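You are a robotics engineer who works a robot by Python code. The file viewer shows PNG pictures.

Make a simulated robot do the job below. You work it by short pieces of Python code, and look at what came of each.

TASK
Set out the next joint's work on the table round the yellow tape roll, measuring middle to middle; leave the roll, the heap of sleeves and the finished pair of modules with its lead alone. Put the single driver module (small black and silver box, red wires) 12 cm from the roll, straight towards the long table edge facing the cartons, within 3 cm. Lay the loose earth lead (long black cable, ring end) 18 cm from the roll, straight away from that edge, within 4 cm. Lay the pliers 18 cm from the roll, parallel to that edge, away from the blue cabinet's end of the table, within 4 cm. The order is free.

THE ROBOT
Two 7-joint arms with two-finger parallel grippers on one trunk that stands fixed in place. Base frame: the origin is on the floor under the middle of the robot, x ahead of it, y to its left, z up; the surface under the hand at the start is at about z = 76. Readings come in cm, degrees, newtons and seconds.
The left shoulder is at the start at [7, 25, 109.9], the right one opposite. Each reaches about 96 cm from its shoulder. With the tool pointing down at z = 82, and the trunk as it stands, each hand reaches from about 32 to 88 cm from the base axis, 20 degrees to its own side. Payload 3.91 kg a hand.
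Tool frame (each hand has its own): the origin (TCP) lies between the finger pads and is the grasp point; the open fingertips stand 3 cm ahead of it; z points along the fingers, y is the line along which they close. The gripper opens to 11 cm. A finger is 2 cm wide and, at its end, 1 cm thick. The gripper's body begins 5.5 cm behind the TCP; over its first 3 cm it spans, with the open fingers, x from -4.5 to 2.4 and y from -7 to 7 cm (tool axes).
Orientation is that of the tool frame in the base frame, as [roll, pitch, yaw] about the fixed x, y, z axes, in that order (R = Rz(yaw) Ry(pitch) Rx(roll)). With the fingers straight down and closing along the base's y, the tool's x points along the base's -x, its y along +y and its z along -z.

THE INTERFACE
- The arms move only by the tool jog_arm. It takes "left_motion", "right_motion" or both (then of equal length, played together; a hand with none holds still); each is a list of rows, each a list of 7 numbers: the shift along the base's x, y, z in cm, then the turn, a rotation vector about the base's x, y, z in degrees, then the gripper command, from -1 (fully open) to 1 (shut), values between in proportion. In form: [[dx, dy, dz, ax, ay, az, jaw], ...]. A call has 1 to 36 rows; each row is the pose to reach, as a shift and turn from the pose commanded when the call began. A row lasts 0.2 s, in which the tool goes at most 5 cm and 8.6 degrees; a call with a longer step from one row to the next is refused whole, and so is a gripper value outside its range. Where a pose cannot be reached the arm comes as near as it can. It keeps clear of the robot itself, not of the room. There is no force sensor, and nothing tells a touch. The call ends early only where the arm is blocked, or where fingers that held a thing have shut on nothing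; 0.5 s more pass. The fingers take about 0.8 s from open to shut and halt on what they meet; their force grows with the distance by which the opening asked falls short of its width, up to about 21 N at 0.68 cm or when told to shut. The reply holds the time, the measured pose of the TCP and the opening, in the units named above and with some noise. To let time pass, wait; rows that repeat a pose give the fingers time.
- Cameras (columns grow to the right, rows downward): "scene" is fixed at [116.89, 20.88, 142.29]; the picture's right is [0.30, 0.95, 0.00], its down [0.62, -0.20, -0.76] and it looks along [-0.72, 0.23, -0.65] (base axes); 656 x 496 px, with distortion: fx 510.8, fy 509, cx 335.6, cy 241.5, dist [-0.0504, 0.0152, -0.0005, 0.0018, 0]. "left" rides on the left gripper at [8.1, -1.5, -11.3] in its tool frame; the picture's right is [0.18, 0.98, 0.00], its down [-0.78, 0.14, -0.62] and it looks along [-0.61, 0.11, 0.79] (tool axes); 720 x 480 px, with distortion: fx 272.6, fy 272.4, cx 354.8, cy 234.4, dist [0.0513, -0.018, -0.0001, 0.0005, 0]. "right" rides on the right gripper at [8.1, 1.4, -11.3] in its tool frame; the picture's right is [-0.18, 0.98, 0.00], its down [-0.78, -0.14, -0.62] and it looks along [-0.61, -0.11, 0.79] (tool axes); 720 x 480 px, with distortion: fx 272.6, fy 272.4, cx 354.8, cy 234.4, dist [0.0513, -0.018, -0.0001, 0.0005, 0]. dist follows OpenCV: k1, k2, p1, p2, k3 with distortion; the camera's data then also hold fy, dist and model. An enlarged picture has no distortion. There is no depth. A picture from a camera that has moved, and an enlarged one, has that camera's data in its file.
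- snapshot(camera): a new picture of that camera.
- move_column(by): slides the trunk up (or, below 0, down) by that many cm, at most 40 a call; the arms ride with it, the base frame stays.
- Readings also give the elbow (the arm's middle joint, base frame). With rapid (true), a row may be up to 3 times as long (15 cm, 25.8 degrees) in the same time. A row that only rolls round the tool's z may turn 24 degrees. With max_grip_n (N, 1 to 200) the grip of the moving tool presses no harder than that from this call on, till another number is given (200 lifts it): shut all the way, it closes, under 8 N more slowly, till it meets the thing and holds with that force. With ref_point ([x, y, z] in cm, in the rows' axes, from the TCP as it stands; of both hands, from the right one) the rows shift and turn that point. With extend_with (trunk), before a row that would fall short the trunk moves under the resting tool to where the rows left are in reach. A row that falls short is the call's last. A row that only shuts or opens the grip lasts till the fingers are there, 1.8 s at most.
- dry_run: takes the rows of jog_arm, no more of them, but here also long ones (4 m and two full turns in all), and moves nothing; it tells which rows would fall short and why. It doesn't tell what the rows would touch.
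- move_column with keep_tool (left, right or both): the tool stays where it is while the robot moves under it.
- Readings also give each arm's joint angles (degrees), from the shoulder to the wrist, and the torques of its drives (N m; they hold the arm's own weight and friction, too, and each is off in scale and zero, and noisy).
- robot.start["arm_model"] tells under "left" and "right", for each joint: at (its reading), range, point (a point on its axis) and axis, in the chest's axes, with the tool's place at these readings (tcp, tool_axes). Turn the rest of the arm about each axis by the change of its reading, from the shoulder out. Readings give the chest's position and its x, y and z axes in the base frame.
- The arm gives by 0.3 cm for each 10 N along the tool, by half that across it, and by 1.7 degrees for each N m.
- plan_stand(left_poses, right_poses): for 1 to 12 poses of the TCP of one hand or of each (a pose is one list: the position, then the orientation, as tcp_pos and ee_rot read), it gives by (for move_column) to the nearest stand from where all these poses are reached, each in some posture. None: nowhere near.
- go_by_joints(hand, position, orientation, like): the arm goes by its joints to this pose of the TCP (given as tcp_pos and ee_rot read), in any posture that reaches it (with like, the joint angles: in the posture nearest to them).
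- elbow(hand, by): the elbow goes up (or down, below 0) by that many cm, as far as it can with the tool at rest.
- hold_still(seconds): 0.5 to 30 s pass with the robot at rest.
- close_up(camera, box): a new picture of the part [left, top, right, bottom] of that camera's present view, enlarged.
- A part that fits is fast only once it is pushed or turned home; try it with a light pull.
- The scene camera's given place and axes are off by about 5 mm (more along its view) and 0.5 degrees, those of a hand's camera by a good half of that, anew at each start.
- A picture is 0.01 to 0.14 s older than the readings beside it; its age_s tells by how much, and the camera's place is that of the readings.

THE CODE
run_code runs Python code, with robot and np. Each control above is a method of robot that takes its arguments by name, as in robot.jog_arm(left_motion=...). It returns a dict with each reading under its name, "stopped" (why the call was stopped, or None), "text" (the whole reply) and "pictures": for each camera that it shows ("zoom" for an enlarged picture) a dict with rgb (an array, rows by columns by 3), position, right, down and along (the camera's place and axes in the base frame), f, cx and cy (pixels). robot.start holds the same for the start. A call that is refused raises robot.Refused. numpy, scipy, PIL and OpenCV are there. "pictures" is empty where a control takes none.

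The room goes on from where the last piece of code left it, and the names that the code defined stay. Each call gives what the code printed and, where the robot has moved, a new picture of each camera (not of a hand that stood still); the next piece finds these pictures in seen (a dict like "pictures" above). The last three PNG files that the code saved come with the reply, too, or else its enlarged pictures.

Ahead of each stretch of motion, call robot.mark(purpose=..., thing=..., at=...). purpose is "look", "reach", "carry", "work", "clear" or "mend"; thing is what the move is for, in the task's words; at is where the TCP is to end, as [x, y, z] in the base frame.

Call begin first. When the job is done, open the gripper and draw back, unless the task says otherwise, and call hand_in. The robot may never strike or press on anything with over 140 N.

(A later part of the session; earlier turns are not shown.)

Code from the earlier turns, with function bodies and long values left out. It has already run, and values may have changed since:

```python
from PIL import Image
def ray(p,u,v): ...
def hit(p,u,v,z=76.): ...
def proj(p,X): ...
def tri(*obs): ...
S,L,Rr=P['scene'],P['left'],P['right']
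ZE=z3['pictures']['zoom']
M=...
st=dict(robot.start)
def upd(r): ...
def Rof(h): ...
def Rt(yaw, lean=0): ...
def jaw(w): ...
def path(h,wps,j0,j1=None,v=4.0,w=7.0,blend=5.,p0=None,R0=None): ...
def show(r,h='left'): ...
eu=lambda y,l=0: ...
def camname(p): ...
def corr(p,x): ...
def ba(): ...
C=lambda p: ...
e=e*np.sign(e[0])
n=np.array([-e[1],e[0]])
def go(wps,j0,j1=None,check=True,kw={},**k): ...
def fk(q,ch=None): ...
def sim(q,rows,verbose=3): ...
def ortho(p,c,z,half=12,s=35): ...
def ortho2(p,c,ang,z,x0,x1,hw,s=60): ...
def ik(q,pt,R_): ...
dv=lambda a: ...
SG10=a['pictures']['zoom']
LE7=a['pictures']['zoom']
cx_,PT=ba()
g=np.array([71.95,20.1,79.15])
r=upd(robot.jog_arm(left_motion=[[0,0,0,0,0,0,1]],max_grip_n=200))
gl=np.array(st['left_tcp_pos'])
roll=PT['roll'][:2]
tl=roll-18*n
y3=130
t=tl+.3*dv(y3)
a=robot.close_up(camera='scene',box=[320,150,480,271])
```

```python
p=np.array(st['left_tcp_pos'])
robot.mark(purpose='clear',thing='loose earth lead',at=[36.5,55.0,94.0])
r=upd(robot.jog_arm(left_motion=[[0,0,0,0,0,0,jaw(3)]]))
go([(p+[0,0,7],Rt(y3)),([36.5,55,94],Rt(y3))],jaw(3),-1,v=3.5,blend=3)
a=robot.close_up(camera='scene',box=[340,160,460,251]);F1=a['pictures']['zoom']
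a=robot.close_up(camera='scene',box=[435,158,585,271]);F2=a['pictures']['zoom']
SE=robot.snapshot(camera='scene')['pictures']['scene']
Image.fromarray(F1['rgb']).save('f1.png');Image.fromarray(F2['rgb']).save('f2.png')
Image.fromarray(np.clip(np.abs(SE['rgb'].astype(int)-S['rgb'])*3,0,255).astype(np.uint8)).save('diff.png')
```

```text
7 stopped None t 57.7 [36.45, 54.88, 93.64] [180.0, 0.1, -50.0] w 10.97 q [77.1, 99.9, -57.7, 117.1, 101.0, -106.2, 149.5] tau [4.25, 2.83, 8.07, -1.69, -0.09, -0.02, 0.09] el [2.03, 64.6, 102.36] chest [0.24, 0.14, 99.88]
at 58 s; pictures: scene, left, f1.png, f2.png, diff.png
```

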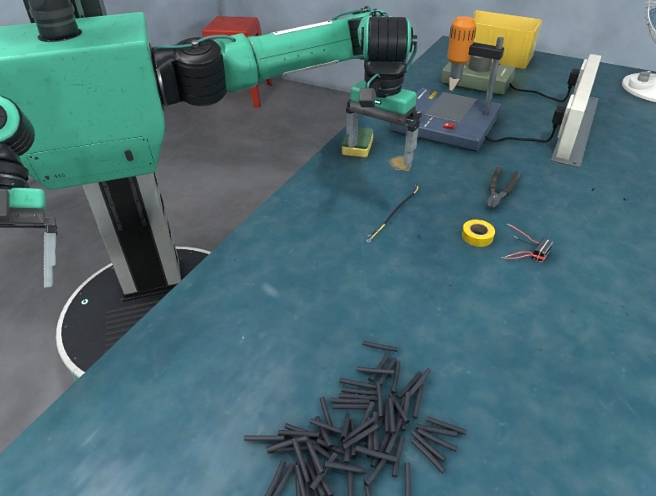

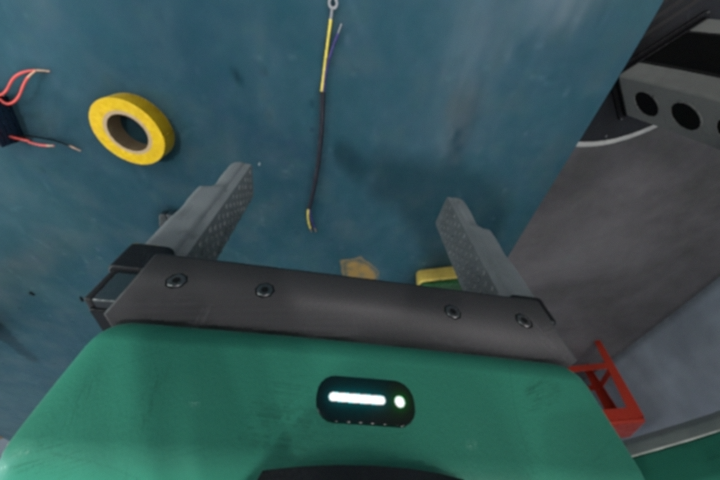

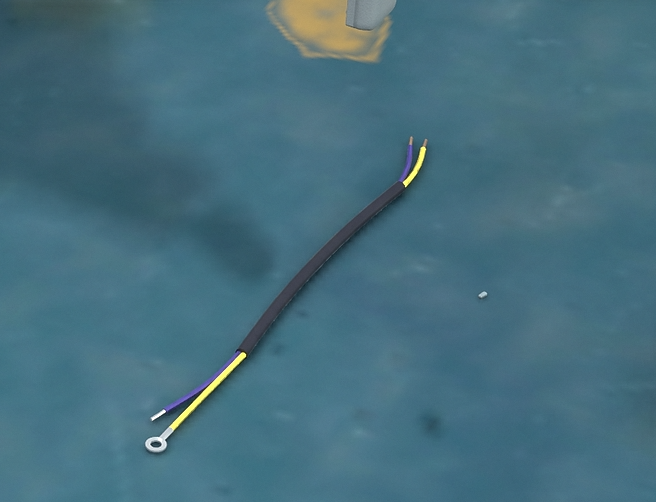

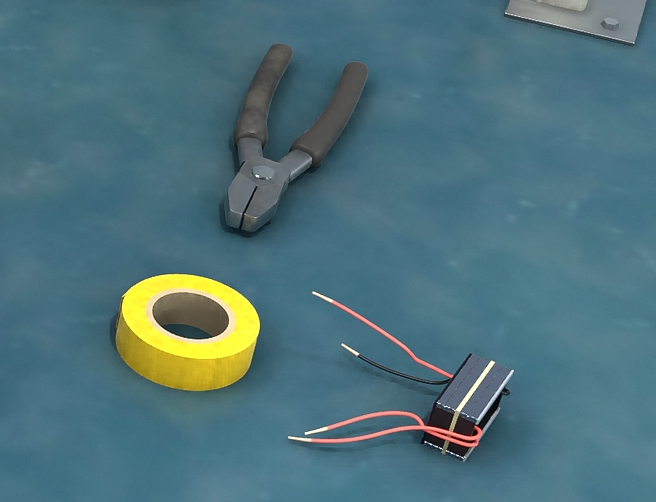

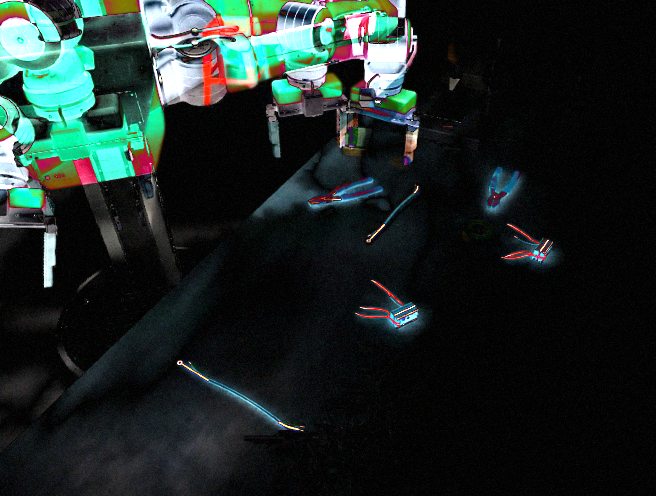

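```python
rc=hit(C(F2),191,315,77.85)[:2]
mod=np.mean([hit(C(F2),*q,78.5)[:2] for q in[(470,353),(515,370),(478,421),(434,403)]],0)
pl=(hit(C(F2),242,217,77.3)[:2]+(hit(C(F2),283,45,77.2)[:2]+hit(C(F2),358,63,77.2)[:2])/2)/2
ld=(hit(C(F1),152,450,76.15)[:2]+hit(C(F1),419,138,76.25)[:2])/2
print('roll',rc)
for k,v in dict(module=mod,pliers=pl,lead=ld).items():print(k,'towards cartons %.1f, towards cabinet %.1f'%((v-rc)@n,(v-rc)@e))
```

```text
roll [49.43 71.98]
module towards cartons 12.5, towards cabinet 0.1
pliers towards cartons 0.0, towards cabinet -17.9
lead towards cartons -18.1, towards cabinet 0.2
at 58 s; pictures: none, as the robot has not moved
```

Request:
hand_in()

```text
Handed in.
```

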